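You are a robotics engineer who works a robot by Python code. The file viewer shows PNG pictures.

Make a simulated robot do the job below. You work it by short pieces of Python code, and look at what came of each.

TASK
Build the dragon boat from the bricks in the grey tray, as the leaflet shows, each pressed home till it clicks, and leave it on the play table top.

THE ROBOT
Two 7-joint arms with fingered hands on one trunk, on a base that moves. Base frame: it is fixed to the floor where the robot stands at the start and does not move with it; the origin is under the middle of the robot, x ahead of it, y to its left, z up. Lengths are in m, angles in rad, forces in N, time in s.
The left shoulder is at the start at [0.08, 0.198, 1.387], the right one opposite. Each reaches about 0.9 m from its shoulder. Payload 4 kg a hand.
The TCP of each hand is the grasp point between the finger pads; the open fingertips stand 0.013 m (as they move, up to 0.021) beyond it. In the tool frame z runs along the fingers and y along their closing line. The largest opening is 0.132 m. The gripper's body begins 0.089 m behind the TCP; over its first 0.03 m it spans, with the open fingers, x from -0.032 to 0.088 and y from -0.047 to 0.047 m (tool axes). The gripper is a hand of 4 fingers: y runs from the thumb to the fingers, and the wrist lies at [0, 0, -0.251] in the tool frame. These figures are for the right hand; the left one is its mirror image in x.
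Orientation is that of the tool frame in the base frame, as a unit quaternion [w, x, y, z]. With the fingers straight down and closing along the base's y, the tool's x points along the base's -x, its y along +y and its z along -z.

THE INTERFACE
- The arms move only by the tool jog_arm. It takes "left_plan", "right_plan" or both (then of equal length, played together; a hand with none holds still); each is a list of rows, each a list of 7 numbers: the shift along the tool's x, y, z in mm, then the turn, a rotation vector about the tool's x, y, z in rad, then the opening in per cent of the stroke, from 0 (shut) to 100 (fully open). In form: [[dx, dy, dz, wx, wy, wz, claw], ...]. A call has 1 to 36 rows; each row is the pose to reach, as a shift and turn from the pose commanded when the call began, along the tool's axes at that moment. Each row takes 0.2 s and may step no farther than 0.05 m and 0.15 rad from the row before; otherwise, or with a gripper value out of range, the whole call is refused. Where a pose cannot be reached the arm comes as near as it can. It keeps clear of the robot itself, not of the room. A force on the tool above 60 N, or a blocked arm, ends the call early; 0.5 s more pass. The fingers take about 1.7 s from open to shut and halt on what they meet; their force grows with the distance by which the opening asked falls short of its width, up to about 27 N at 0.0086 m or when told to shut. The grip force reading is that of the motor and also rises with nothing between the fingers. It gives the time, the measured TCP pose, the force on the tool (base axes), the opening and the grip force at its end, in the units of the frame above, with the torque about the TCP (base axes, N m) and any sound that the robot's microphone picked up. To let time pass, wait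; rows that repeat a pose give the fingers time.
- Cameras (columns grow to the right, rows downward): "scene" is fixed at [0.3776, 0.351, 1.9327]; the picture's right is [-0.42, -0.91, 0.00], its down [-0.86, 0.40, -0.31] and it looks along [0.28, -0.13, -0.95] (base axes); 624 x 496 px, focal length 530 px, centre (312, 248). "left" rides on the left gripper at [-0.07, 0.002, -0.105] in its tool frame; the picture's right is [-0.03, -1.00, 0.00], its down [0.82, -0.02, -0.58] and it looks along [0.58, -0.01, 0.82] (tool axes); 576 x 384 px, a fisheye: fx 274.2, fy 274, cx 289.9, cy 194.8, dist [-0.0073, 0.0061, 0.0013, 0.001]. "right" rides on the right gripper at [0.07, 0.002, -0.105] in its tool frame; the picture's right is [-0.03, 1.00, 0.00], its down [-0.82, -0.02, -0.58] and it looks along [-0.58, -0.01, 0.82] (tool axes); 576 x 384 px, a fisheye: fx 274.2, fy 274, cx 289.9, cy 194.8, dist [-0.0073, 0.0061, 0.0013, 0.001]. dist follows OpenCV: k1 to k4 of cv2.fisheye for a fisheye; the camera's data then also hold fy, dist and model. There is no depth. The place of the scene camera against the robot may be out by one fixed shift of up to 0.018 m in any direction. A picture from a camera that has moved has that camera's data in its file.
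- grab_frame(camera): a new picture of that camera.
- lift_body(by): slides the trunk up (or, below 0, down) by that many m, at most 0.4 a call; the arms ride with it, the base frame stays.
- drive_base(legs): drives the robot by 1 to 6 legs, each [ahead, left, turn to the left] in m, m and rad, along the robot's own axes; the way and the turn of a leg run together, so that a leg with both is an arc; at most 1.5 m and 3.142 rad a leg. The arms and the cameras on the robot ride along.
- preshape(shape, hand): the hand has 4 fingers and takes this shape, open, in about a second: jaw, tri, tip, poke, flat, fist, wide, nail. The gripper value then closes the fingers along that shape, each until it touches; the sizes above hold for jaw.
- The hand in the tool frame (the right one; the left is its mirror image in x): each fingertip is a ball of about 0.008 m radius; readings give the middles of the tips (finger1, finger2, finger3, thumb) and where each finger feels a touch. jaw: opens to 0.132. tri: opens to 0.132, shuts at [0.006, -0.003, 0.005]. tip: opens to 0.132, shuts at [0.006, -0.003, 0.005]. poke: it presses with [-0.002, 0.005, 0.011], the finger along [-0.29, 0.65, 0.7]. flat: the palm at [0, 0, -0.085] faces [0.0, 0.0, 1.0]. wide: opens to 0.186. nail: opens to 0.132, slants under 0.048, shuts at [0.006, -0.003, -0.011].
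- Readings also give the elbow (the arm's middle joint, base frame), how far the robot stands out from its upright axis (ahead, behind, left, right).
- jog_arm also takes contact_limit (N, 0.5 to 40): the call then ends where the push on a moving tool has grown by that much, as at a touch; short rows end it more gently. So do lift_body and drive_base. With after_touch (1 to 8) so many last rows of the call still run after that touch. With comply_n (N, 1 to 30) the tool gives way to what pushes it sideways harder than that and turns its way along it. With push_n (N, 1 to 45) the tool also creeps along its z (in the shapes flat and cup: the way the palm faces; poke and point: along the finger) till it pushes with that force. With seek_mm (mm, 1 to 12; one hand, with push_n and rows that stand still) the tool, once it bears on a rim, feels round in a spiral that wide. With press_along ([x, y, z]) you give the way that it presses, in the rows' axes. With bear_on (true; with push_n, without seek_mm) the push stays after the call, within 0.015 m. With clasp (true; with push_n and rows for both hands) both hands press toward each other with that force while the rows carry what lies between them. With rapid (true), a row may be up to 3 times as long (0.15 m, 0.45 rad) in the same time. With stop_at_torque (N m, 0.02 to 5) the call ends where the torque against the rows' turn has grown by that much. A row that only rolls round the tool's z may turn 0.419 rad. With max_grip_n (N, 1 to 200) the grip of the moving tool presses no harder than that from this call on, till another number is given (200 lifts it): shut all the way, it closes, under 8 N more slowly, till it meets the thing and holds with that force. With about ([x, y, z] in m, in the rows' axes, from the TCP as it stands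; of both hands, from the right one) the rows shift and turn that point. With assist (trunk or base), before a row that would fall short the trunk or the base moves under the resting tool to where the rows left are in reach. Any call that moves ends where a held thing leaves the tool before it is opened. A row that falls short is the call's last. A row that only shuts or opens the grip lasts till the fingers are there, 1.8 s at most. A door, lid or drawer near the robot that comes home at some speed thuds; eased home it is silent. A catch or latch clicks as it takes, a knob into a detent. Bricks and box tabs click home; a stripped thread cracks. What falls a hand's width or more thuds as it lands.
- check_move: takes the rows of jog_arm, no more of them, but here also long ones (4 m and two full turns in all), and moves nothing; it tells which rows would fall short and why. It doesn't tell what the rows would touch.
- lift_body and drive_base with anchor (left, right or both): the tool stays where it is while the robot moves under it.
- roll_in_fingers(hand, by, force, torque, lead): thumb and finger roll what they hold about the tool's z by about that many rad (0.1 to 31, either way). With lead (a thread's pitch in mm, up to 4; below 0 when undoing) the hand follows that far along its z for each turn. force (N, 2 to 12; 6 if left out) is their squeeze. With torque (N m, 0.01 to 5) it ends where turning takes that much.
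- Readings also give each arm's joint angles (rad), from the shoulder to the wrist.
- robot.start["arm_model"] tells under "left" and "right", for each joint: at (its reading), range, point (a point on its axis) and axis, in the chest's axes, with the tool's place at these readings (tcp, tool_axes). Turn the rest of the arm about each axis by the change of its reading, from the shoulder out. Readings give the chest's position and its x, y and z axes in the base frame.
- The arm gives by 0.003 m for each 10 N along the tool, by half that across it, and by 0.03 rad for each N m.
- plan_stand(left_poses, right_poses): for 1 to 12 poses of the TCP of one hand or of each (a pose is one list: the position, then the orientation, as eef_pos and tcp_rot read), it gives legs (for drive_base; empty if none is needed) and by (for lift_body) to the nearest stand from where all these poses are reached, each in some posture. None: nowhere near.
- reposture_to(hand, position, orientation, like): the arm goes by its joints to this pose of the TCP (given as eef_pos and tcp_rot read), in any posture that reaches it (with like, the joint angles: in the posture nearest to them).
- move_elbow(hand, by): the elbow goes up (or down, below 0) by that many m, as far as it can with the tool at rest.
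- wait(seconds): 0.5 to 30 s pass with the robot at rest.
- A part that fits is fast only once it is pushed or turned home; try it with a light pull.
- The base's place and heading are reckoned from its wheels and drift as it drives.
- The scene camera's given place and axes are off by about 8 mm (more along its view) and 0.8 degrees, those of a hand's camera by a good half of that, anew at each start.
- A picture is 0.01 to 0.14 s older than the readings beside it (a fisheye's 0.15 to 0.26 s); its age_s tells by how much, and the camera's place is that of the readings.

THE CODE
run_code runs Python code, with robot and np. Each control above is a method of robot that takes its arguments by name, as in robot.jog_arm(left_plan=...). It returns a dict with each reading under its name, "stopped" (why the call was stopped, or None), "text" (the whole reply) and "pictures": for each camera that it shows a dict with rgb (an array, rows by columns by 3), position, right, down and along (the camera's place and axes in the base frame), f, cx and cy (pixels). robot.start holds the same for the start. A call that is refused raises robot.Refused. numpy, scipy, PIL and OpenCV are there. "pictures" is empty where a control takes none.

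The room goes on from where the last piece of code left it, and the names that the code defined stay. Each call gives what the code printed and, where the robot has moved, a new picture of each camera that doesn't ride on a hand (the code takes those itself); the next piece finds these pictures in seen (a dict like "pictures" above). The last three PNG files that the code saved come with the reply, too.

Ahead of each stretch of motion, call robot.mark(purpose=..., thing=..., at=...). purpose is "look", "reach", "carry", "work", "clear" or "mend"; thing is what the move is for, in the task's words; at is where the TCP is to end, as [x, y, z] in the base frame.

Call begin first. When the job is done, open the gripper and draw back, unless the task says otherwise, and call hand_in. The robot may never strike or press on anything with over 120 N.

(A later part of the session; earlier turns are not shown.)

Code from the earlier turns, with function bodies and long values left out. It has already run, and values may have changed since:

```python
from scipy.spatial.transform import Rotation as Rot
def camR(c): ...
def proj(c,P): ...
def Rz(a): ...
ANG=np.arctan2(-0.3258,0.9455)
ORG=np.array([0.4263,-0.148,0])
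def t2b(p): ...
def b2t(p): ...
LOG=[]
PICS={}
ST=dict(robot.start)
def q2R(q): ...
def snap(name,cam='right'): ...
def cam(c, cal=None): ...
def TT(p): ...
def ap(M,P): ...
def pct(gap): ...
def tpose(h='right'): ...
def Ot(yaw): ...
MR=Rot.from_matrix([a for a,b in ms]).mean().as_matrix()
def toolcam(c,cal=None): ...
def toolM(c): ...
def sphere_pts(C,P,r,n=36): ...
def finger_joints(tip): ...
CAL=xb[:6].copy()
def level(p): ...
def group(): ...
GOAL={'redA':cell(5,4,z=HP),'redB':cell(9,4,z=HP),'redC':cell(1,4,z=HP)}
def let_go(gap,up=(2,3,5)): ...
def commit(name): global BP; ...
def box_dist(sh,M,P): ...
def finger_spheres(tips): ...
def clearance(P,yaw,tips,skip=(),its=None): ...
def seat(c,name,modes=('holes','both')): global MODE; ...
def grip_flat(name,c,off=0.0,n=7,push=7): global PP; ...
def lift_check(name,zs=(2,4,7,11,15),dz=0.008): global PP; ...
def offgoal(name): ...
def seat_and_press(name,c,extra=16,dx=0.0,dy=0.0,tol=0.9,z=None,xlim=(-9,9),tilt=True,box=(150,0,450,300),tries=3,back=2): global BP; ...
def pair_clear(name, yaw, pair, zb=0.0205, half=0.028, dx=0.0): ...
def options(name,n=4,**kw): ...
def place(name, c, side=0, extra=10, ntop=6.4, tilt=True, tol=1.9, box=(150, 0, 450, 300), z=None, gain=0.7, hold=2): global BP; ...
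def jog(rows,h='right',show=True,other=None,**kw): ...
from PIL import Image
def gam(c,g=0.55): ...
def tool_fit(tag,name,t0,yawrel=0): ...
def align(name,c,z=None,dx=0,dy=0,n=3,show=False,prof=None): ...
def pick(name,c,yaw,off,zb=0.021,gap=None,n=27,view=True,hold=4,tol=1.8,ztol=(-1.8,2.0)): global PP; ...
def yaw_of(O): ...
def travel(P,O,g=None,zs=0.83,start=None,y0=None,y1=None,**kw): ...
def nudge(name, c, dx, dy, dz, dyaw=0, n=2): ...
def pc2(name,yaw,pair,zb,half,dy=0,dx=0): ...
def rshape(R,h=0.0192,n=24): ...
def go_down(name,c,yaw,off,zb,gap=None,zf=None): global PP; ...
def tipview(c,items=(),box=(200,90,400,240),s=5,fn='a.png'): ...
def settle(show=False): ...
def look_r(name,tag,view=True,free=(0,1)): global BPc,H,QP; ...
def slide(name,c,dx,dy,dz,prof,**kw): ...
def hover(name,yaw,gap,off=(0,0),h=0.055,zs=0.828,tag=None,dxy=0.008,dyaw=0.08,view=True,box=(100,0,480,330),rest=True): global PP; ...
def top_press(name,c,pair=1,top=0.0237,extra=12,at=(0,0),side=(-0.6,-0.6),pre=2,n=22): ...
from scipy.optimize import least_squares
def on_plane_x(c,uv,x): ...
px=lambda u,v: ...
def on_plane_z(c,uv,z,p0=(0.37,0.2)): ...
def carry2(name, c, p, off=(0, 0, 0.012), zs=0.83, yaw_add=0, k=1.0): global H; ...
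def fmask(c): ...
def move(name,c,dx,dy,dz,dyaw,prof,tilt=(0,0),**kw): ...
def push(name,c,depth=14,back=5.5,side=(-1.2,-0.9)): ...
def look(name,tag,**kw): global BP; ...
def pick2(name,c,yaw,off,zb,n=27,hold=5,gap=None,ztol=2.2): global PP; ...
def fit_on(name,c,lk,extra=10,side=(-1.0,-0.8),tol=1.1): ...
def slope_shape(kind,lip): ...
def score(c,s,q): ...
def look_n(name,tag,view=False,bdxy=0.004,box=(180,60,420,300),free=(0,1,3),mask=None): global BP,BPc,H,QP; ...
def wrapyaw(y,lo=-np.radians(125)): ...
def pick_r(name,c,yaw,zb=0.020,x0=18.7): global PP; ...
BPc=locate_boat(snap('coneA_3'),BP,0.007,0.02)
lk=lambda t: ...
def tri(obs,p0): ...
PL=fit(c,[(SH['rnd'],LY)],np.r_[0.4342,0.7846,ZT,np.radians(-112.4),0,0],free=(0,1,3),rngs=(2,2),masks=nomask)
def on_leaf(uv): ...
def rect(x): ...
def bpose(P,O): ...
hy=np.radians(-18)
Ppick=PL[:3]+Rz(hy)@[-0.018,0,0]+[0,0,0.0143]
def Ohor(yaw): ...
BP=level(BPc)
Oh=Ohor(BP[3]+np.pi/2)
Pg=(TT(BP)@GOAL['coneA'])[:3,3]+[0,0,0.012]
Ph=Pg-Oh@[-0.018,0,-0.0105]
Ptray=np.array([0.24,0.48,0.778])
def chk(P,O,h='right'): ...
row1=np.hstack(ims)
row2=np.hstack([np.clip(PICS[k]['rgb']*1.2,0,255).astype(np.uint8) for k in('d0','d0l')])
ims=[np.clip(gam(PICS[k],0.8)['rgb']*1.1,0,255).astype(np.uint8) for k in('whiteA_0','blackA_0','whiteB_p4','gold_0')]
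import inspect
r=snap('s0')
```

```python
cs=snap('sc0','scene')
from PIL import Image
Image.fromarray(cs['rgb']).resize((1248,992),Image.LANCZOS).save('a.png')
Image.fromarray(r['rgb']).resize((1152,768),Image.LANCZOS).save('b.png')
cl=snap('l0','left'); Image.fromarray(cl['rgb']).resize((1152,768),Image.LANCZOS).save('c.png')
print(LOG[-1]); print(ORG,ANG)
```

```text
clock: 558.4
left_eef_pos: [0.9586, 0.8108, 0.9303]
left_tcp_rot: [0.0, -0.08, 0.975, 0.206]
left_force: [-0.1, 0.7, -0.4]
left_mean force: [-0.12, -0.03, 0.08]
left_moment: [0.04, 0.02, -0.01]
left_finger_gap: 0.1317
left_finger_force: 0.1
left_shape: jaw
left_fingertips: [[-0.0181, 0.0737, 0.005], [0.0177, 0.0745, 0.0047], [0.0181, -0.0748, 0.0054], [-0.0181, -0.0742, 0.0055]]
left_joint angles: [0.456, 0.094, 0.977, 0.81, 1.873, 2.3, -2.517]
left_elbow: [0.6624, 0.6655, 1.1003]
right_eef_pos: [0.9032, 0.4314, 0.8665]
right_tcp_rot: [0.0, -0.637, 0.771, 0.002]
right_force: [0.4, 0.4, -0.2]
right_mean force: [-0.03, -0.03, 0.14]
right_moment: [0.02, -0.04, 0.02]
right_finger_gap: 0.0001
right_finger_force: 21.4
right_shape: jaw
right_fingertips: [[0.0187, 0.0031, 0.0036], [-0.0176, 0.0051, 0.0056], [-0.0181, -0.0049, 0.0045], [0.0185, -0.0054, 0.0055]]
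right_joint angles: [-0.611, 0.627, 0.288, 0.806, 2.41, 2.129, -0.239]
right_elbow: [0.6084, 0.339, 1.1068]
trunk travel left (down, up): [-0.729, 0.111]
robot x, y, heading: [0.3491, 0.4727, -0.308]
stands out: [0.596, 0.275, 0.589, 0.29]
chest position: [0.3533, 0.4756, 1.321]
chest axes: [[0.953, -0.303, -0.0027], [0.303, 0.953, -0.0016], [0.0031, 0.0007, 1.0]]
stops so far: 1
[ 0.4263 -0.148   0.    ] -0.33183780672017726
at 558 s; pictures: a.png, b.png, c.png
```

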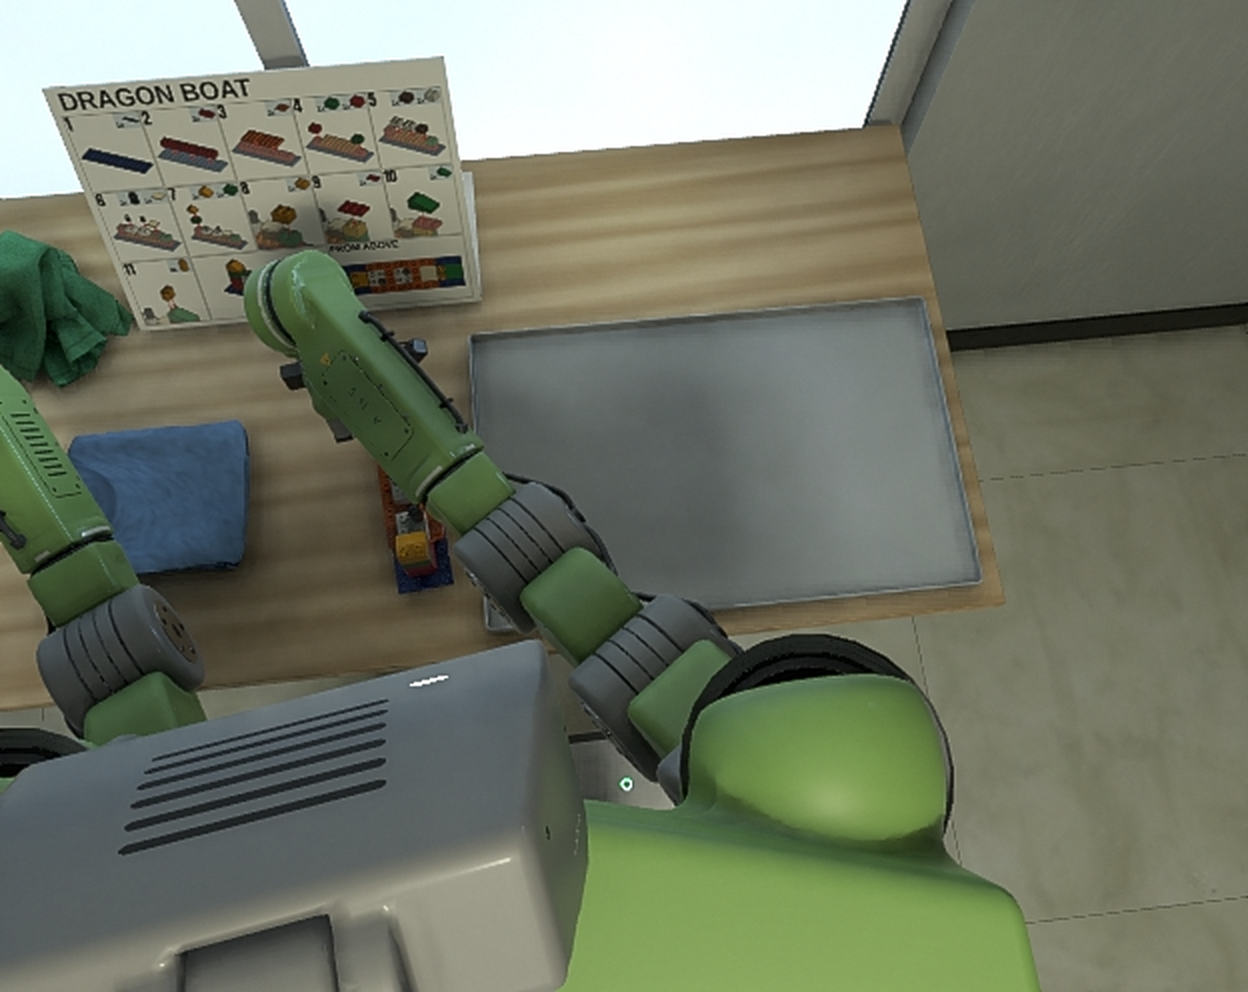

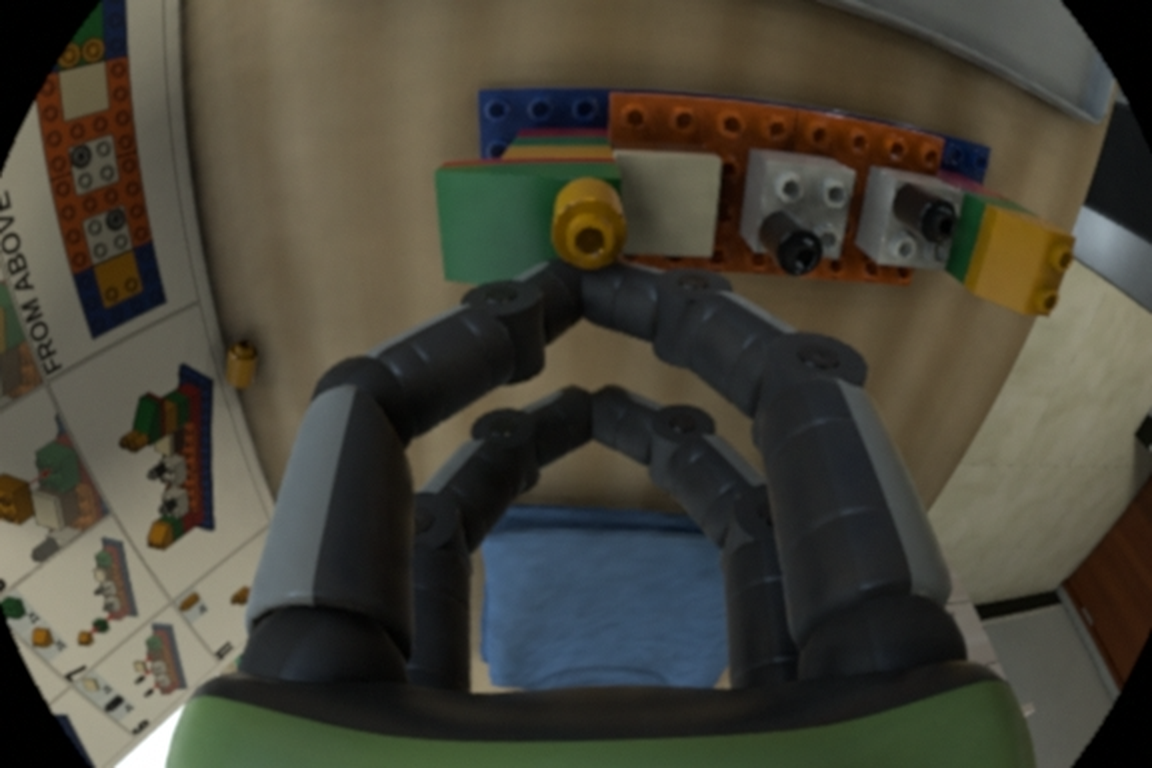

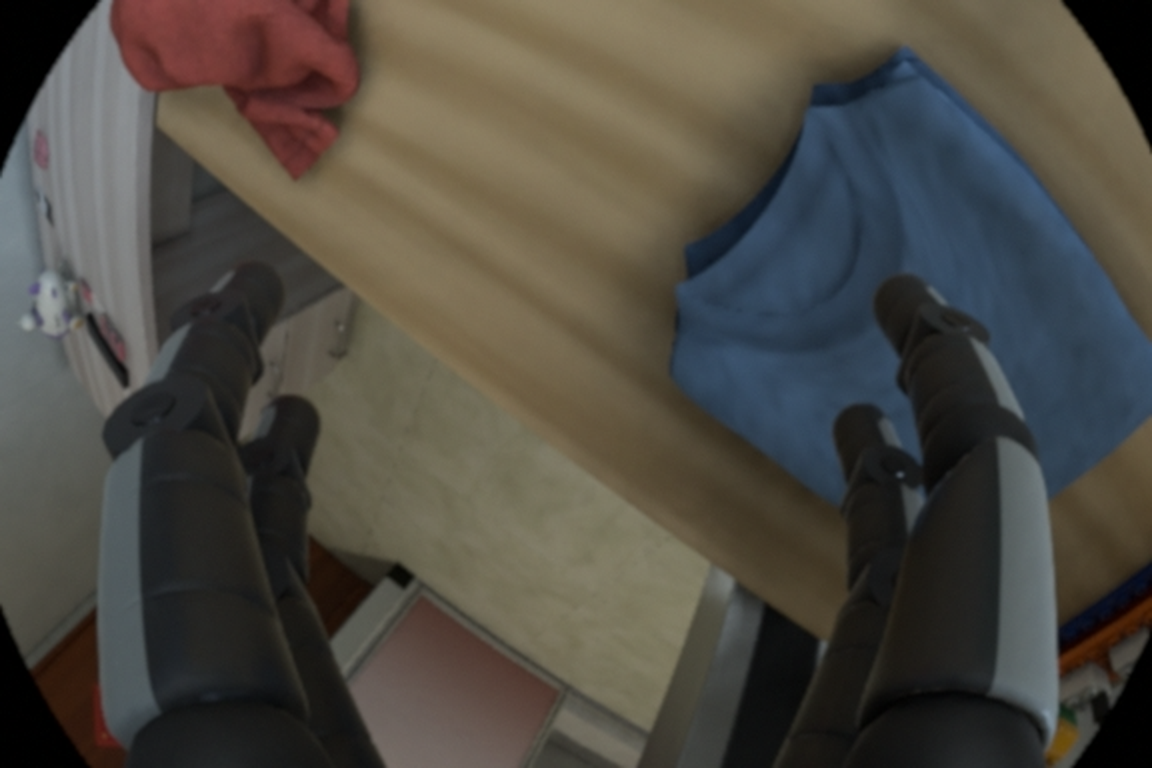

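```python
am=robot.start['arm_model']
hd=np.radians(-18); hv=Rz(hd)@[1,0,0]
def Olean(head,lean,camup=True,h='left'):
    hv=Rz(head)@[1,0,0]; z=np.sin(lean)*hv+np.cos(lean)*np.array([0,0,-1.]); fw=np.cos(lean)*hv+np.sin(lean)*np.array([0,0,1.])
    cs=fw if camup else -fw; x=-cs if h=='left' else cs
    return np.c_[x,np.cross(z,x),z]
pc=np.array([0.4342,0.7846,0.770])
O=Olean(hd,0,False); P=pc-O@[0.018,0,0.005]; print('vertical, camera to robot',P,chk(P,O,'left'))
for ln in [55,65,75]:
    O=Olean(hd,np.radians(ln)); P=pc-O@[0.018,0,0.005]; print('lean',ln,P,chk(P,O,'left'))
g=ap(TT(BP)@GOAL['coneA'],[0,0,0.012]); print(g)
for ln in [90,60,45]:
    O=Olean(BP[3]-np.pi/2,np.radians(ln)); P=g-O@[0.018 if ln==90 else -0.018,0,-0.01]; print('place',ln,P,chk(P,O,'left'))
```

```text
vertical, camera to robot [0.4171 0.7902 0.775 ] left hand would fall short: row 1 (row 1: the arm is stretched; short by 0.1 m and 0.576 rad; the last pose is in reach with the trunk moved by -0.15 m; with assist the robot looks for a place from which the rows are in reach)
left fingertips at the last pose, as now bent (base frame): [[1.017, 0.415, 0.77], [1.046, 0.393, 0.77], [1.136, 0.511, 0.771], [1.107, 0.533, 0.77]]
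lean 55 [0.4401 0.7827 0.7876] left hand would fall short: row 1 (row 1: joint 5 at its end (1 is at the shoulder); short by 0.141 m and 0.471 rad; another posture of the arm reaches the last pose; with assist the robot looks for a place from which the rows are in reach)
left fingertips at the last pose, as now bent (base frame): [[1.152, 0.498, 0.8], [1.136, 0.511, 0.771], [1.046, 0.393, 0.771], [1.063, 0.38, 0.8]]
lean 65 [0.4371 0.7836 0.7884] left hand would fall short: row 1 (row 1: joint 5 at its end (1 is at the shoulder); short by 0.168 m and 0.628 rad; another posture of the arm reaches the last pose; with assist the robot looks for a place from which the rows are in reach)
left fingertips at the last pose, as now bent (base frame): [[1.148, 0.502, 0.803], [1.136, 0.511, 0.771], [1.046, 0.393, 0.771], [1.058, 0.384, 0.803]]
lean 75 [0.434  0.7847 0.7887] left hand would fall short: row 1 (row 1: joint 5 at its end (1 is at the shoulder); short by 0.188 m and 0.768 rad; another posture of the arm reaches the last pose; with assist the robot looks for a place from which the rows are in reach)
left fingertips at the last pose, as now bent (base frame): [[1.143, 0.505, 0.805], [1.136, 0.511, 0.771], [1.046, 0.393, 0.77], [1.054, 0.387, 0.805]]
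[0.2687 0.6853 0.8611]
place 90 [0.2699 0.6754 0.8791] left hand would fall short: row 1 (row 1: joint 5 at its end (1 is at the shoulder); short by 0.242 m and 1.501 rad; another posture of the arm reaches the last pose; with assist the robot looks for a place from which the rows are in reach)
left fingertips at the last pose, as now bent (base frame): [[0.971, 0.382, 0.897], [0.971, 0.382, 0.861], [0.826, 0.414, 0.861], [0.826, 0.414, 0.897]]
place 60 [0.2687 0.6857 0.8405] left hand would fall short: row 1 (row 1: joint 5, 7 at its end (1 is at the shoulder); short by 0.212 m and 1.204 rad; another posture of the arm reaches the last pose; with assist the robot looks for a place from which the rows are in reach)
left fingertips at the last pose, as now bent (base frame): [[0.971, 0.384, 0.854], [0.975, 0.401, 0.823], [0.831, 0.433, 0.823], [0.827, 0.416, 0.854]]
place 45 [0.2681 0.691  0.8413] left hand would fall short: row 1 (row 1: joint 3, 5, 7 at its end (1 is at the shoulder); short by 0.188 m and 1.047 rad; another posture of the arm reaches the last pose; with assist the robot looks for a place from which the rows are in reach)
left fingertips at the last pose, as now bent (base frame): [[0.972, 0.386, 0.851], [0.977, 0.411, 0.825], [0.833, 0.443, 0.825], [0.827, 0.418, 0.851]]
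at 558 s; pictures: scene
```

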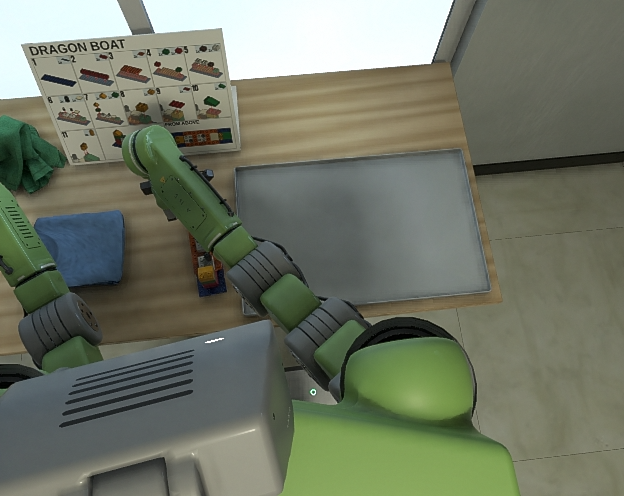

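```python
def chestM(dz=0):
    M=np.eye(4); M[:3,:3]=Rz(ANG).T@np.array(ST['chest axes']).T; M[:3,3]=b2t(ST['chest position'])+[0,0,dz]; return M
def FK(h,q,dz=0):
    a=am[h]; M=chestM(dz); pts=[]; axs=[]
    for j in range(7):
        ax=np.array(a['axis'][j]); ax=ax/np.linalg.norm(ax); p=np.array(a['point'][j]); pts.append(ap(M,p)); axs.append(M[:3,:3]@ax)
        R=Rot.from_rotvec(ax*(q[j]-a['at'][j])).as_matrix(); T=np.eye(4); T[:3,:3]=R; T[:3,3]=p-R@p; M=M@T
    return ap(M,a['tcp']),M[:3,:3]@Rot.from_matrix(np.array(a['tool_axes']).T).as_matrix(),np.array(pts),np.array(axs)
for h in ['left','right']:
    P,O,pts,axs=FK(h,ST[h+'_joint angles']); print(h,P,tpose(h)[0],Rot.from_matrix(O.T@tpose(h)[1]).magnitude()); print(pts, b2t(ST[h+'_elbow']))
def IK(h,P,O,q0,dz=0,wq=0.002):
    lo,hi=np.array(am[h]['range']).T; q0=np.clip(q0,lo+1e-3,hi-1e-3)
    def f(q):
        p,o,_,_=FK(h,q,dz); return np.r_[(p-P)*5,Rot.from_matrix(O.T@o).as_rotvec(),wq*(q-q0)]
    s=least_squares(f,q0,bounds=(lo,hi),max_nfev=60); return s.x,np.linalg.norm(s.fun[:3])/5,np.linalg.norm(s.fun[3:6])
def allIK(h,P,O,dz=0,n=24,seed=0):
    lo,hi=np.array(am[h]['range']).T; rg=np.random.default_rng(seed); out=[]
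    for i in range(n):
        q,e,r=IK(h,P,O,lo+(hi-lo)*rg.random(7),dz)
        if e<0.001 and r<0.01: out.append(q)
    return out
np.set_printoptions(linewidth=200)
Opk=Olean(hd,0,False); Ppk=pc-Opk@[0.018,0,0.005]
for dz in [-0.1,-0.15,-0.2,-0.25]:
    print('dz',dz)
    for q in allIK('left',Ppk,Opk,dz,8): print('  pick',q.round(2),'J4 at',FK('left',q,dz)[2][3].round(3))
```

```text
left [0.189  1.0803 0.9322] [0.1909 1.0799 0.9303] 0.0029007754635252993
[[-0.1981  0.7653  1.4208]
 [-0.1982  0.7651  1.3207]
 [-0.1845  0.7721  1.1534]
 [-0.0386  0.848   1.1042]
 [ 0.0536  0.8961  1.0995]
 [ 0.229   0.9874  1.1623]
 [ 0.2178  1.0133  1.0982]] [-0.0418  0.846   1.1003]
right [0.2621 0.7029 0.8689] [0.2621 0.7032 0.8665] 0.002856569703407979
[[-0.1886  0.3703  1.4214]
 [-0.1888  0.3701  1.3213]
 [-0.1097  0.4284  1.1851]
 [ 0.015   0.5203  1.1109]
 [ 0.0971  0.5807  1.0896]
 [ 0.2623  0.7024  1.1203]
 [ 0.2622  0.7026  1.0503]] [0.0135 0.5198 1.1068]
dz -0.1
  pick [ 0.02  1.17 -0.11  0.37  2.61  1.72  0.69] J4 at [0.12  0.778 1.104]
  pick [ 0.02  1.18 -0.05  0.26  0.5  -1.66 -1.42] J4 at [0.124 0.778 1.117]
dz -0.15
  pick [0.02 1.01 0.13 0.5  2.47 2.01 0.55] J4 at [0.111 0.778 1.042]
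  pick [ 0.02  1.03  0.37  0.08  0.55 -1.78 -1.37] J4 at [0.117 0.778 1.09 ]
dz -0.2
  pick [0.02 0.98 0.24 0.54 2.36 2.2  0.44] J4 at [0.111 0.778 1.004]
  pick [ 0.02  1.01  0.54  0.03  0.62 -1.92 -1.31] J4 at [0.112 0.778 1.061]
dz -0.25
  pick [0.02 1.   0.34 0.52 2.26 2.36 0.34] J4 at [0.114 0.778 0.975]
  pick [ 0.02  1.03  0.61  0.03  0.69 -2.06 -1.23] J4 at [0.11  0.778 1.031]
  pick [0.02 1.08 0.08 0.76 2.18 2.47 0.25] J4 at [0.118 0.778 0.957]
at 558 s; pictures: none, as the robot has not moved
```

```python
def desc(h,q,dz):
    p,o,pts,axs=FK(h,q,dz); return f'{q.round(2)} J3 {pts[2].round(2)} J4 {pts[3].round(2)} wrist {pts[5].round(3)}'
for h,head in [('left',BP[3]-np.pi/2),('right',BP[3]+np.pi/2)]:
  for ln,pair in [(90,-1),(75,-1),(45,1)]:
    O=Olean(head,np.radians(ln),True,h); P=g-O@[0.018*pair*(1 if h=='right' else -1),0,-0.01]
    for dz in [0,-0.15,-0.25]:
        sols=allIK(h,P,O,dz,10)
        print(h,'lean',ln,'dz',dz,len(sols))
        seen_=[]
        for q in sols:
            key=(np.sign(q[5]),np.sign(q[4]))
            if seen_.count(key)<2: print('    ',desc(h,q,dz))
            seen_.append(key)
```

```text
left lean 90 dz 0 1
     [ 0.33  0.72  0.07  0.09  2.18 -2.18  0.06] J3 [-0.09  0.8   1.19] J4 [0.04 0.85 1.1 ] wrist [0.241 0.925 0.879]
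left lean 90 dz -0.15 1
     [ 0.33  0.06  1.23  0.03  2.32 -2.25  0.55] J3 [-0.19  0.77  1.  ] J4 [-0.03  0.83  0.99] wrist [0.241 0.925 0.879]
left lean 90 dz -0.25 1
     [ 0.33 -0.04  1.54  0.03  2.38 -2.27  0.78] J3 [-0.2   0.76  0.9 ] J4 [-0.04  0.82  0.93] wrist [0.241 0.925 0.879]
left lean 75 dz 0 1
     [ 0.3   0.26  0.81  0.03  1.9  -2.    0.16] J3 [-0.16  0.78  1.16] J4 [-0.    0.83  1.11] wrist [0.242 0.912 0.941]
left lean 75 dz -0.15 1
     [ 0.3  -0.03  1.45  0.03  2.03 -2.16  0.58] J3 [-0.2   0.76  1.  ] J4 [-0.04  0.82  1.01] wrist [0.242 0.912 0.941]
left lean 75 dz -0.25 1
     [ 0.3  -0.06  1.66  0.08  2.14 -2.26  0.86] J3 [-0.21  0.76  0.9 ] J4 [-0.05  0.81  0.94] wrist [0.242 0.912 0.941]
left lean 45 dz 0 1
     [ 0.2   0.02  1.25  0.03  1.32 -1.75  0.27] J3 [-0.2   0.77  1.15] J4 [-0.03  0.8   1.14] wrist [0.247 0.867 1.019]
left lean 45 dz -0.15 2
     [0.2  0.36 0.19 1.57 2.86 2.73 2.31] J3 [-0.14  0.78  1.01] J4 [-0.02  0.8   0.89] wrist [0.247 0.867 1.019]
     [ 0.2  -0.11  1.66  0.08  1.5  -2.09  0.68] J3 [-0.22  0.76  1.  ] J4 [-0.05  0.8   1.04] wrist [0.247 0.867 1.019]
left lean 45 dz -0.25 2
     [0.2  0.11 1.07 1.01 2.76 2.86 2.24] J3 [-0.18  0.77  0.9 ] J4 [-0.02  0.81  0.87] wrist [0.247 0.867 1.019]
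     [ 0.2  -0.04  1.66  0.31  1.77 -2.43  1.12] J3 [-0.21  0.76  0.9 ] J4 [-0.04  0.8   0.95] wrist [0.247 0.867 1.019]
right lean 90 dz 0 0
right lean 90 dz -0.15 1
     [-0.13  0.21  1.07  0.03  2.17 -1.86  0.33] J3 [-0.15  0.38  1.01] J4 [0.01 0.4  0.99] wrist [0.297 0.446 0.879]
right lean 90 dz -0.25 1
     [-0.13  0.11  1.39  0.03  2.16 -1.86  0.55] J3 [-0.17  0.37  0.9 ] J4 [-0.    0.4   0.93] wrist [0.297 0.446 0.879]
right lean 75 dz 0 1
     [-0.16  0.49  0.55  0.03  1.87 -1.67  0.03] J3 [-0.11  0.38  1.17] J4 [0.05 0.41 1.12] wrist [0.295 0.458 0.941]
right lean 75 dz -0.15 1
     [-0.16  0.13  1.28  0.03  1.87 -1.78  0.45] J3 [-0.17  0.37  1.  ] J4 [0.   0.4  1.01] wrist [0.295 0.458 0.941]
right lean 75 dz -0.25 1
     [-0.16  0.12  1.51  0.03  1.89 -1.86  0.69] J3 [-0.17  0.37  0.9 ] J4 [-0.01  0.4   0.95] wrist [0.295 0.458 0.941]
right lean 45 dz 0 1
     [-0.25  0.27  0.98  0.03  1.26 -1.5   0.33] J3 [-0.15  0.38  1.16] J4 [0.02 0.43 1.14] wrist [0.29  0.503 1.019]
right lean 45 dz -0.15 1
     [-0.25  0.14  1.44  0.03  1.34 -1.8   0.7 ] J3 [-0.17  0.38  1.  ] J4 [-0.01  0.42  1.04] wrist [0.29  0.503 1.019]
right lean 45 dz -0.25 1
     [-0.25  0.22  1.57  0.03  1.45 -2.01  0.95] J3 [-0.15  0.38  0.91] J4 [-0.    0.42  0.98] wrist [0.29  0.503 1.019]
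at 558 s; pictures: none, as the robot has not moved
```

```python
print('CAL',CAL)
MRl=Rot.from_matrix(cl['O'].T@camR(cl)).as_matrix(); MPl=cl['O'].T@(np.array(cl['position'])-cl['P']); print(MRl,MPl)
print(r['O'].T@camR(r), r['O'].T@(np.array(r['position'])-r['P']))
for k,v in robot.start['pictures'].items():
    if k!='scene':
        P=np.array(robot.start[k+'_eef_pos']); O=q2R(robot.start[k+'_tcp_rot']); print(k,O.T@camR(v),O.T@(np.array(v['position'])-P))
q0=np.array(ST['left_joint angles'])
Ph0=np.array([0.375,0.804,0.87+0.15]); 
qh,e,rr=IK('left',Ph0,Opk,np.array([0.02,0.7,0.7,0.1,0.55,-1.78,-1.37])); print(qh,e,rr)
for t in np.linspace(0,1,11):
    p,o,pts,_=FK('left',q0+(qh-q0)*t); d=(Ph0-tpose('left')[0]); d/=np.linalg.norm(d); w=p-Ph0
    print(round(t,1),p.round(3),o[:,2].round(2),'off line',np.linalg.norm(w-d*(w@d)).round(3))
```

```text
CAL [ 0.004   0.0037 -0.0098 -0.004   0.0007 -0.005 ]
[[-0.0226  0.8169  0.5764]
 [-0.9997 -0.0183 -0.0133]
 [-0.0003 -0.5765  0.8171]] [-0.0676  0.0015 -0.1049]
[[-0.0265 -0.8166 -0.5766]
 [ 0.9997 -0.0215 -0.0155]
 [ 0.0003 -0.5768  0.8168]] [ 0.0682 -0.0001 -0.1056]
right [[-0.025  -0.8165 -0.5769]
 [ 0.9997 -0.0197 -0.0155]
 [ 0.0013 -0.5771  0.8167]] [ 0.0697  0.0027 -0.1054]
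left [[-0.0247  0.8151  0.5789]
 [-0.9997 -0.0216 -0.0123]
 [ 0.0025 -0.579   0.8153]] [-0.0696  0.0018 -0.1043]
[ 0.0437  0.694   1.0255  0.0349  0.7647 -2.1828 -1.1869] 7.79694825628146e-07 1.0628382244531541e-06
0.0 [0.189 1.08  0.932] [-0.16  0.37 -0.92] off line 0.003
0.1 [0.23  1.163 1.005] [-0.08  0.75 -0.66] off line 0.115
0.2 [0.301 1.199 1.102] [ 0.12  0.94 -0.31] off line 0.236
0.3 [0.392 1.176 1.196] [0.41 0.91 0.03] off line 0.331
0.4 [0.482 1.099 1.258] [0.7  0.67 0.24] off line 0.376
0.5 [0.553 0.989 1.274] [0.92 0.31 0.25] off line 0.361
0.6 [0.586 0.874 1.24 ] [ 0.99 -0.07  0.07] off line 0.292
0.7 [0.577 0.785 1.171] [ 0.91 -0.34 -0.25] off line 0.194
0.8 [0.528 0.742 1.093] [ 0.67 -0.43 -0.61] off line 0.099
0.9 [0.454 0.752 1.034] [ 0.34 -0.3  -0.89] off line 0.038
1.0 [0.375 0.804 1.02 ] [-0. -0. -1.] off line 0.0
at 558 s; pictures: none, as the robot has not moved
```

```python
MRl=Rot.from_matrix([MRl,[[-0.0247,0.8151,0.5789],[-0.9997,-0.0216,-0.0123],[0.0025,-0.579,0.8153]]]).mean().as_matrix(); MPl=np.array([-0.0695,0.002,-0.105]); CALl=np.zeros(6)
_snap=snap
def snap(name,cam='right'):
    c=_snap(name,cam); c['h']=cam; return c
cl['h']='left'
isl=lambda c:c.get('h')=='left'
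_cam,_toolM,_toolcam=cam,toolM,toolcam
def cam(c,cal=None): return _cam(c,(CALl if cal is None else cal) if isl(c) else cal)
def toolM(c):
    if not isl(c): return _toolM(c)
    Rg=Rot.from_matrix(camR(c)).as_matrix(); O=Rg@MRl.T; M=np.eye(4); M[:3,:3]=Rz(ANG).T@O; M[:3,3]=b2t(c['position']-O@MPl); return M
def toolcam(c,cal=None):
    if not isl(c): return _toolcam(c,cal)
    cal=CALl if cal is None else cal
    d=dict(c); R=MRl@Rot.from_rotvec(cal[:3]).as_matrix(); d['position']=MPl+MRl@cal[3:]; d['right'],d['down'],d['along']=R.T; return d
tipview(cl,box=(80,100,200,250),s=7,fn='a.png'); tipview(cl,box=(400,100,520,250),s=7,fn='b.png')
# an earlier right picture with open fingers for comparison
op=[k for k,v in PICS.items() if 'gap' in v and v.get('h')!='left' and v['gap']>0.12 and v['tips'][0,0]>0]; print(op[:10])
if op: tipview(PICS[op[0]],box=(80,100,200,250),s=7,fn='c.png')
sc=dict(cs); sc['position']=b2t(cs['position'])
for k in ['right','down','along']: sc[k]=Rz(ANG).T@np.array(cs[k])
def sc_pt(u,v,z=0.7605):
    d=sc['along']+sc['right']*(u-312)/530+sc['down']*(v-248)/530; return (sc['position']+d*(z-sc['position'][2])/d[2]).round(3)
for n,uv in dict(far_r=(898,126),far_m=(465,162),far_l=(0,200),cloth1=(243,422),cloth2=(243,570),cloth3=(75,435),leaf_l=(140,330),leaf_r=(480,300),tray=(470,337),tray2=(485,630),green=(135,325),green2=(65,388)).items(): print(n,sc_pt(uv[0]/2,uv[1]/2))
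for P,y in [((0.14,0.50,0.96),50),((0.16,0.48,0.96),60),((0.18,0.50,0.96),65),((0.2,0.48,0.98),70)]:
    print(P,y,chk(np.array(P),Ot(np.radians(y))).split('\n')[0],IK('right',np.array(P),Ot(np.radians(y)),np.array(ST['right_joint angles'])))
```

```text
['d0', 'd1', 'n0', 'rA0']
far_r [0.64  0.008 0.76 ]
far_m [0.642 0.576 0.76 ]
far_l [0.646 1.17  0.76 ]
cloth1 [0.307 0.859 0.76 ]
cloth2 [0.125 0.857 0.76 ]
cloth3 [0.311 1.056 0.76 ]
leaf_l [0.442 0.985 0.76 ]
leaf_r [0.441 0.568 0.76 ]
tray [0.391 0.584 0.76 ]
tray2 [0.028 0.588 0.76 ]
green [0.449 0.991 0.76 ]
green2 [0.373 1.072 0.76 ]
(0.14, 0.5, 0.96) 50 every row is in reach (array([-0.3524, -0.5578,  1.4696,  1.1345,  1.9055,  2.7981, -0.1619]), np.float64(2.3235900387964157e-06), np.float64(5.10747889219341e-06))
(0.16, 0.48, 0.96) 60 every row is in reach (array([-0.2814, -0.5075,  1.4699,  1.0714,  1.9437,  2.7562, -0.3693]), np.float64(2.3003467545630256e-06), np.float64(4.75015428349731e-06))
(0.18, 0.5, 0.96) 65 every row is in reach (array([-0.3148, -0.3746,  1.4095,  0.9917,  1.9636,  2.7339, -0.4033]), np.float64(2.173055997960082e-06), np.float64(4.082939827984516e-06))
(0.2, 0.48, 0.98) 70 every row is in reach (array([-0.2516, -0.3343,  1.5122,  0.8438,  1.9765,  2.7196, -0.541 ]), np.float64(2.245563239557237e-06), np.float64(4.148699200351402e-06))
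at 558 s; pictures: scene, a.png, b.png, c.png
```

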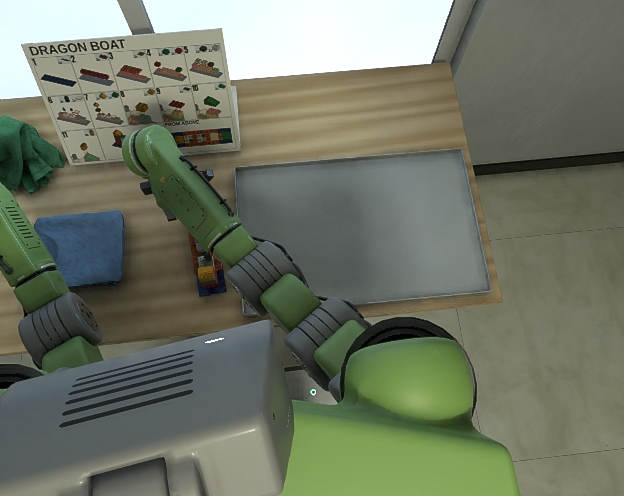

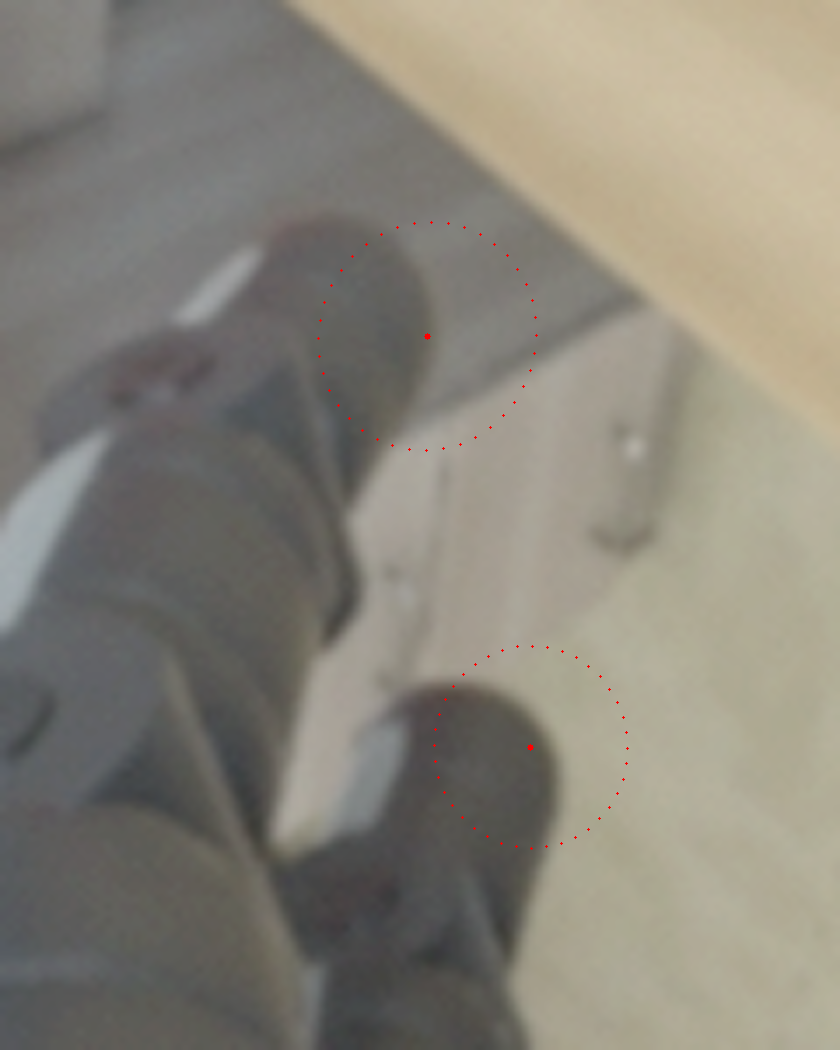

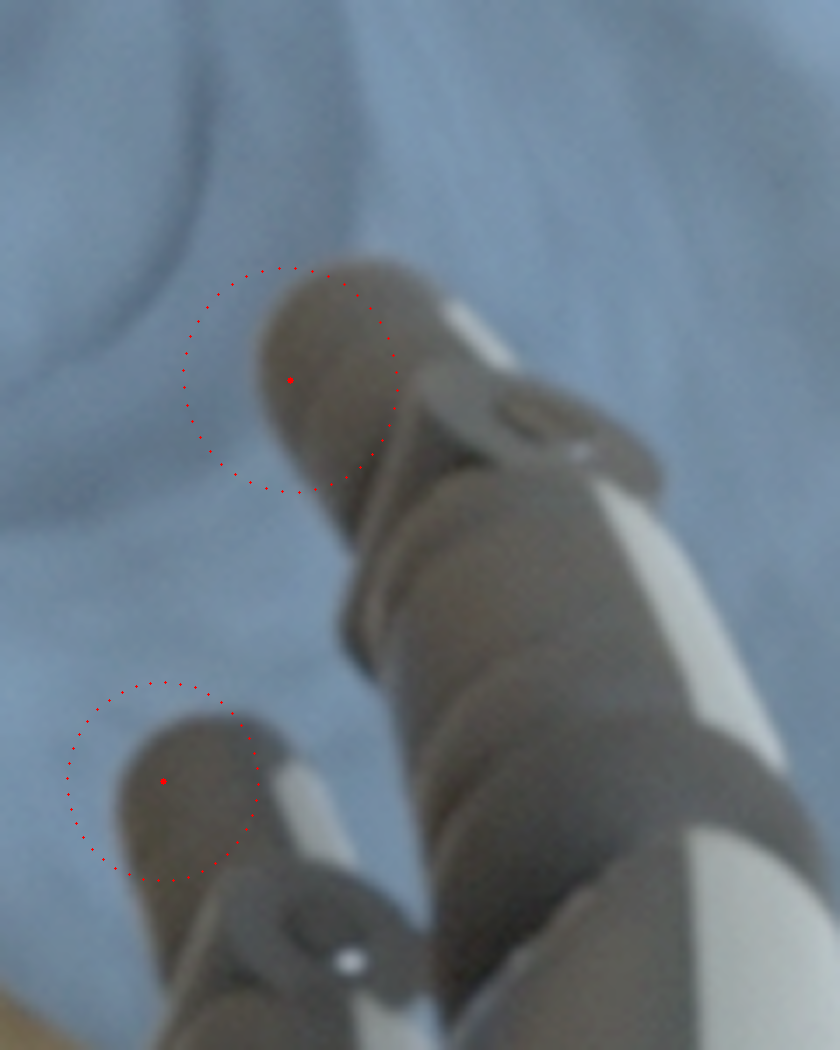

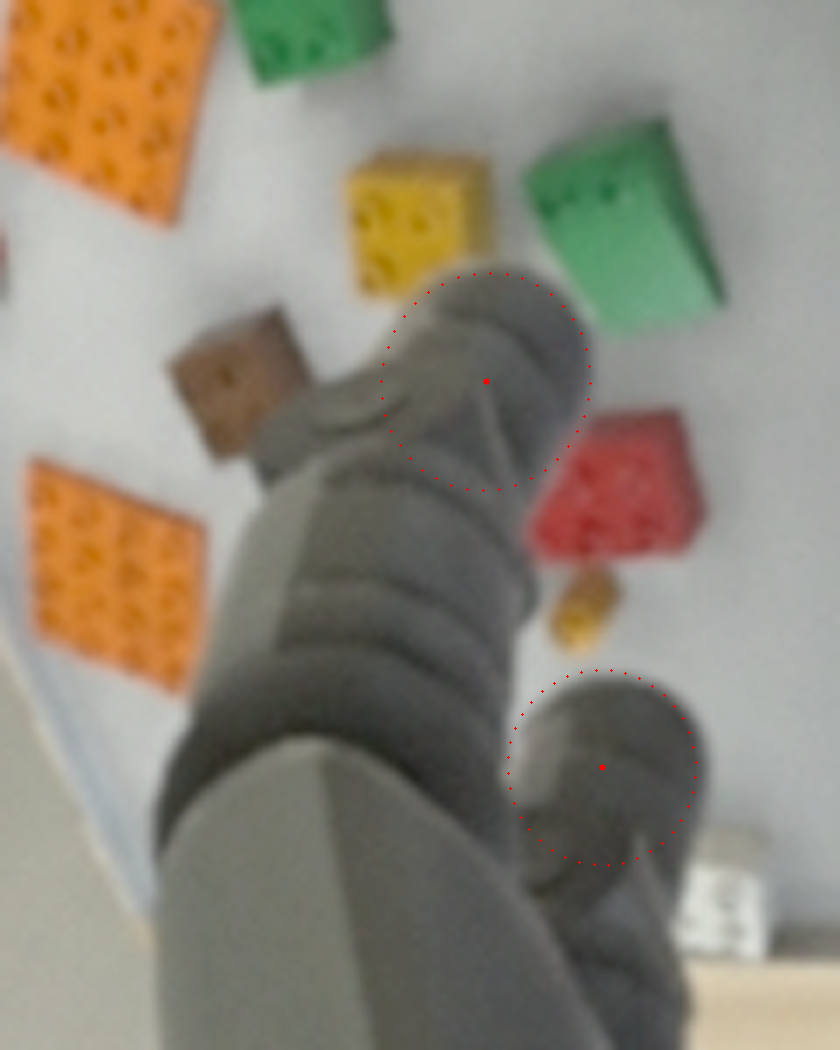

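```python
from scipy.ndimage import map_coordinates, gaussian_filter
def tip_dirs(t):
    J=finger_joints(t); d=J[0][0]-J[1][0]; return d/np.linalg.norm(d)
def tip_edges(c,cal,rng=5,rad=0.008,dirs=None):
    tc=toolcam(c,cal); im=gaussian_filter(gam(c,0.6)['rgb'].astype(float),(0.6,0.6,0)); out=[]
    for i,t in enumerate(c['tips']):
        S=sphere_pts(tc['position'],t,rad,48); d=tip_dirs(t) if dirs is None else dirs(t); uc=proj(tc,t)[0]; ud=proj(tc,t+d*0.003)[0]-uc; ud/=np.linalg.norm(ud)
        for k,uv in enumerate(proj(tc,S)):
            n=uv-uc; n/=np.linalg.norm(n)
            if n@ud<0.1: continue
            ts=np.arange(-rng,rng+0.01,0.25); X=uv[None]+ts[:,None]*n; pr=np.stack([map_coordinates(im[...,ch],[X[:,1],X[:,0]],order=1) for ch in range(3)],1)
            gr=np.linalg.norm(np.gradient(pr,0.25,axis=0),axis=1); j=gr.argmax()
            if 1<j<len(ts)-2 and gr[j]>4:
                w=np.maximum(gr[max(0,j-4):j+5]-0.6*gr[j],0); tt=(w*ts[max(0,j-4):j+5]).sum()/w.sum(); out.append((i,k,uv+tt*n,n))
    return out
def tip_cal(cs_,cal0,rngs=(6,4,3,2),rad=0.008,prior=(0.01,0.01,0.01,0.006,0.006,0.012),mu=None):
    cal=np.array(cal0,float); mu=np.zeros(6) if mu is None else mu
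    for rng in rngs:
        E=[tip_edges(c,cal,rng,rad) for c in cs_]
        def f(x):
            r=[]
            for c,es in zip(cs_,E):
                tc=toolcam(c,x); U=[proj(tc,sphere_pts(tc['position'],t,rad,48)) for t in c['tips']]
                r+=[(U[i][k]-q)@n for i,k,q,n in es]
            return np.r_[r,2*(x-mu)/np.array(prior)]
        s=least_squares(f,cal,loss='soft_l1',f_scale=0.5,x_scale=0.001); cal=s.x
    print('cal',cal.round(4),'n',len(s.fun)-6,'med',np.median(np.abs(s.fun[:-6])).round(2)); return cal
for k in ['d0','d1']: print(k,PICS[k]['gap'],PICS[k]['tips']); cr_=tip_cal([PICS[k]],CAL); print('  offset in tool',(MR@(cr_[3:]-CAL[3:])*1000).round(2))
print(cl['tips'])
cl2=dict(cl); cl2['tips']=np.array([[-0.018,0.074,0.005],[0.018,0.074,0.005],[0.018,-0.074,0.005],[-0.018,-0.074,0.005]])
c1=tip_cal([cl2],[0,0,0,0,0,0.011]); CALl=c1
tipview(cl2,box=(80,100,200,250),s=7,fn='a.png'); tipview(cl2,box=(400,100,520,250),s=7,fn='b.png')
print({k:cl[k] for k in cl if k not in('rgb','tips','O','P')})
```

```text
d0 0.1317 [[ 0.0182  0.0736  0.0049]
 [-0.0181  0.0739  0.0047]
 [-0.0174 -0.0738  0.0048]
 [ 0.0176 -0.074   0.0056]]
cal [ 0.0015  0.0015  0.0003 -0.0043  0.0012 -0.0048] n 83 med 0.27
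  offset in tool [-0.58 -0.28 -0.11]
d1 0.1317 [[ 0.0182  0.0736  0.0049]
 [-0.0181  0.0739  0.0047]
 [-0.0174 -0.0738  0.0048]
 [ 0.0176 -0.074   0.0056]]
cal [ 0.0012  0.0032 -0.0012 -0.0045  0.0012 -0.0044] n 87 med 0.32
  offset in tool [-0.8  -0.44  0.2 ]
[[-0.0181  0.0737  0.005 ]
 [ 0.0177  0.0745  0.0047]
 [ 0.0181 -0.0748  0.0054]
 [-0.0181 -0.0742  0.0055]]
cal [ 0.008   0.0025  0.0032  0.0005 -0.0012  0.0124] n 87 med 0.32
{'position': array([1.0286, 0.7806, 1.0291]), 'right': array([ 0.1784, -0.8987, -0.4008]), 'down': array([-0.7846, -0.3758,  0.4933]), 'along': array([-0.5938,  0.2264, -0.772 ]), 'f': 274.2, 'cx': 289.9, 'cy': 194.8, 'fy': 274.0, 'dist': array([-0.0073,  0.0061,  0.0013,  0.001 ]), 'model': 'fisheye', 'age_s': 0.215, 'gap': 0.1317, 'h': 'left'}
at 558 s; pictures: a.png, b.png
```

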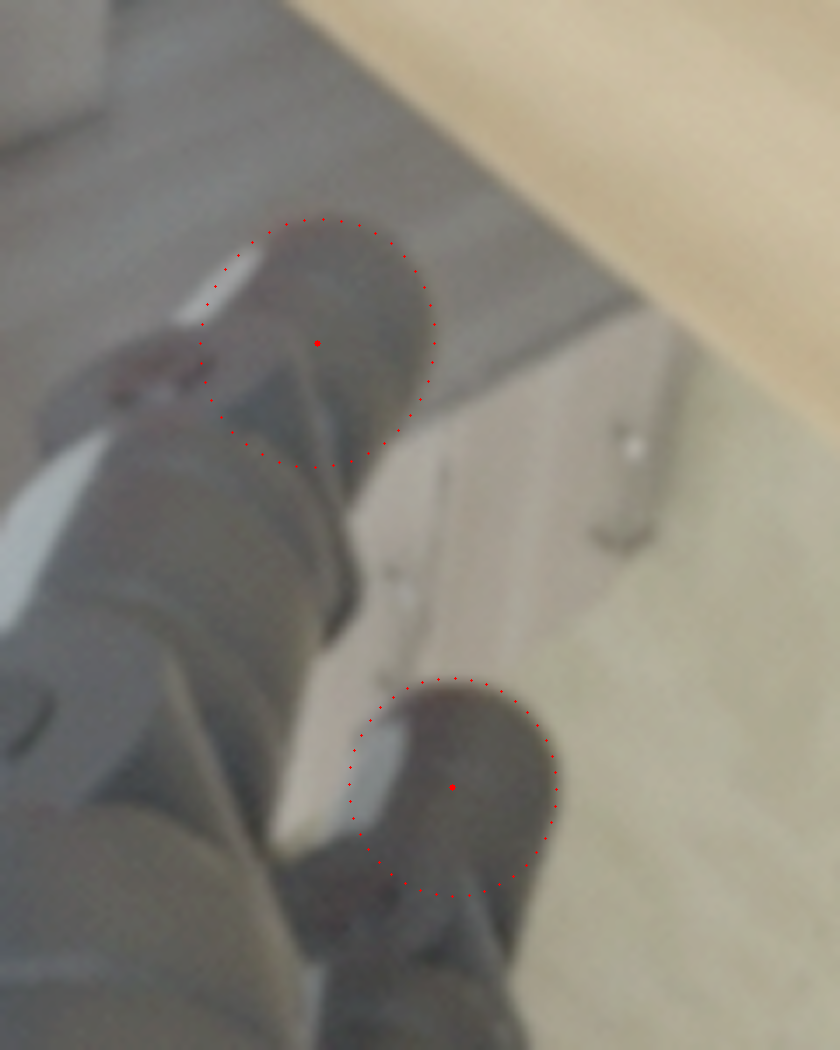

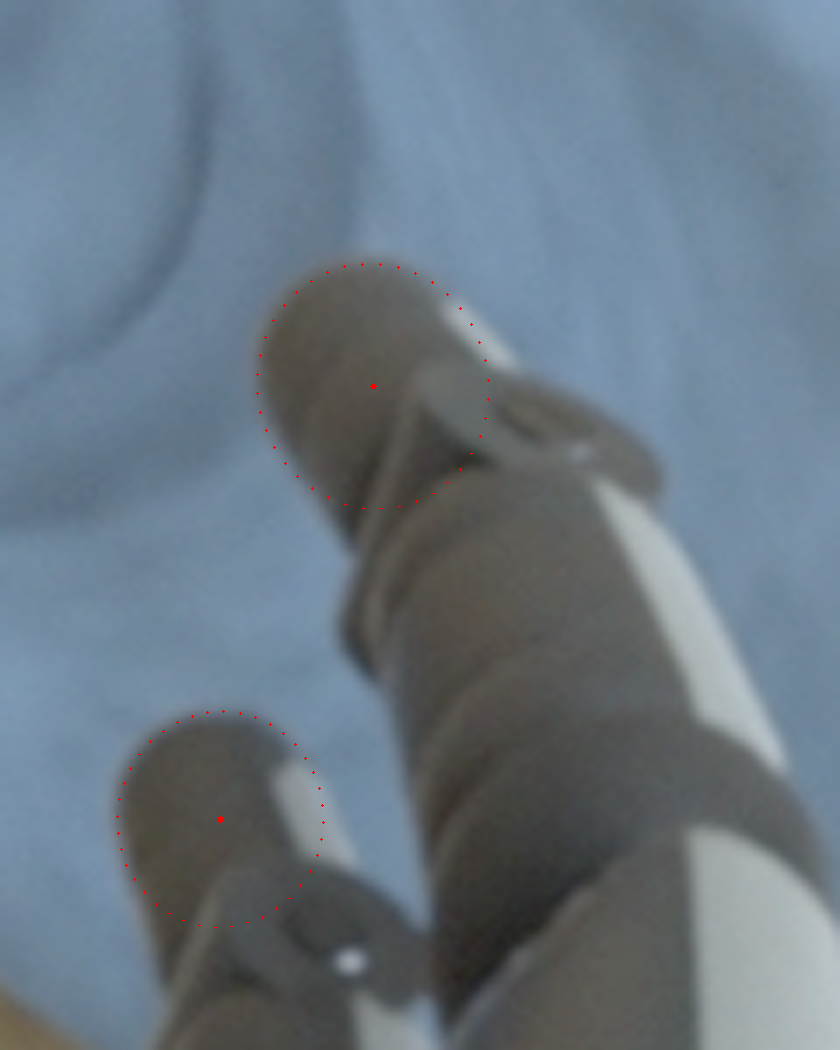

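```python
def rows_from(P0,O0,poses,gs):
    rows=[]; prev=np.zeros(3)
    for (P,O),g_ in zip(poses,gs):
        rv=Rot.from_matrix(O0.T@O).as_rotvec(); a=np.linalg.norm(rv)
        if a>1e-6:
            alt=rv*(1-2*np.pi/a)
            if np.linalg.norm(alt-prev)<np.linalg.norm(rv-prev): rv=alt
        prev=rv; rows.append([*(O0.T@(P-P0)*1000),*rv,g_])
    return [[float(x) for x in r] for r in rows]
def steps(rows):
    R=np.array([[0]*7]+rows); return np.linalg.norm(np.diff(R[:,:3],axis=0),axis=1).max().round(1),max((Rot.from_rotvec(a[3:6]).inv()*Rot.from_rotvec(b[3:6])).magnitude() for a,b in zip(R[:-1],R[1:])).round(3)
sm=lambda x:np.clip(x,0,1)**2*(3-2*np.clip(x,0,1))
def qpath(t):
    q=q0+(qh-q0)*t; a=sm((t-0.35)/0.65); q[1:4]=q0[1:4]+(qh-q0)[1:4]*a; q[0]=q0[0]+(qh-q0)[0]*sm((t-0.05)/0.95); return q
ts=np.linspace(0,1,400); FKs=[FK('left',qpath(t)) for t in ts]
L=np.r_[0,np.cumsum([max(np.linalg.norm(a[0]-b[0])/0.046,Rot.from_matrix(a[1].T@b[1]).magnitude()/0.14) for a,b in zip(FKs[:-1],FKs[1:])])]; print('rows',L[-1])
print('max u',max(f[0][0] for f in FKs),'max v',max(f[0][1] for f in FKs),'min v',min(f[0][1] for f in FKs))
N=int(np.ceil(L[-1]))+3; w=np.ones(N); w[[0,-1]]=0.35; w[[1,-2]]=0.75; tt=np.interp(np.cumsum(w)/w.sum()*L[-1],L,ts)
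Pf0,Of0=FK('left',q0)[:2]
rowsL=rows_from(Pf0,Of0,[FK('left',qpath(t))[:2] for t in tt],np.linspace(100,pct(0.040),N)); print(N,steps(rowsL))
for t in tt[::3]: p,o,pts,_=FK('left',qpath(t)); print(round(t,2),p.round(3),o[:,2].round(2),qpath(t).round(2))
print(robot.check_move(left_plan=rowsL)['text'])
# does the checked path end in the other wrist posture? append the level pose
Opl=Olean(BP[3]-np.pi/2,np.pi/2); Ppl=g-Opl@[0.018,0,-0.01]
Ov=Olean(BP[3]-np.pi/2,0)
ext=[(np.array([0.33,0.82,1.0]),Ov),(Ppl+[0,0.03,0.05],Opl),(Ppl,Opl)]
rr_=rows_from(Pf0,Of0,[FK('left',qpath(t))[:2] for t in tt]+ext,[50]*(N+3))
print(len(rr_)); print(robot.check_move(left_plan=rr_[:N][1::2]+rr_[N-1:] if len(rr_)>36 else rr_)['text'])
```

```text
rows 34.54140747410574
max u 0.5705495719271251 max v 1.2154596020600645 min v 0.7147619525309326
Traceback (most recent call last):
  File "code231", line 20, in <module>
    rowsL=rows_from(Pf0,Of0,[FK('left',qpath(t))[:2] for t in tt],np.linspace(100,pct(0.040),N)); print(N,steps(rowsL))
                                                                                                          ~~~~~^^^^^^^
  File "code231", line 11, in steps
    R=np.array([[0]*7]+rows); return np.linalg.norm(np.diff(R[:,:3],axis=0),axis=1).max().round(1),max((Rot.from_rotvec(a[3:6]).inv()*Rot.from_rotvec(b[3:6])).magnitude() for a,b in zip(R[:-1],R[1:])).round(3)
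                                                                                                   ^^^^^^^^^^^^^^^^^^^^^^^^^^^^^^^^^^^^^^^^^^^^^^^^^^^^^^^^^^^^^^^^^^^^^^^^^^^^^^^^^^^^^^^^^^^^^^^^^^^^^^^^^^^
AttributeError: 'float' object has no attribute 'round'
at 558 s; pictures: none, as the robot has not moved
```

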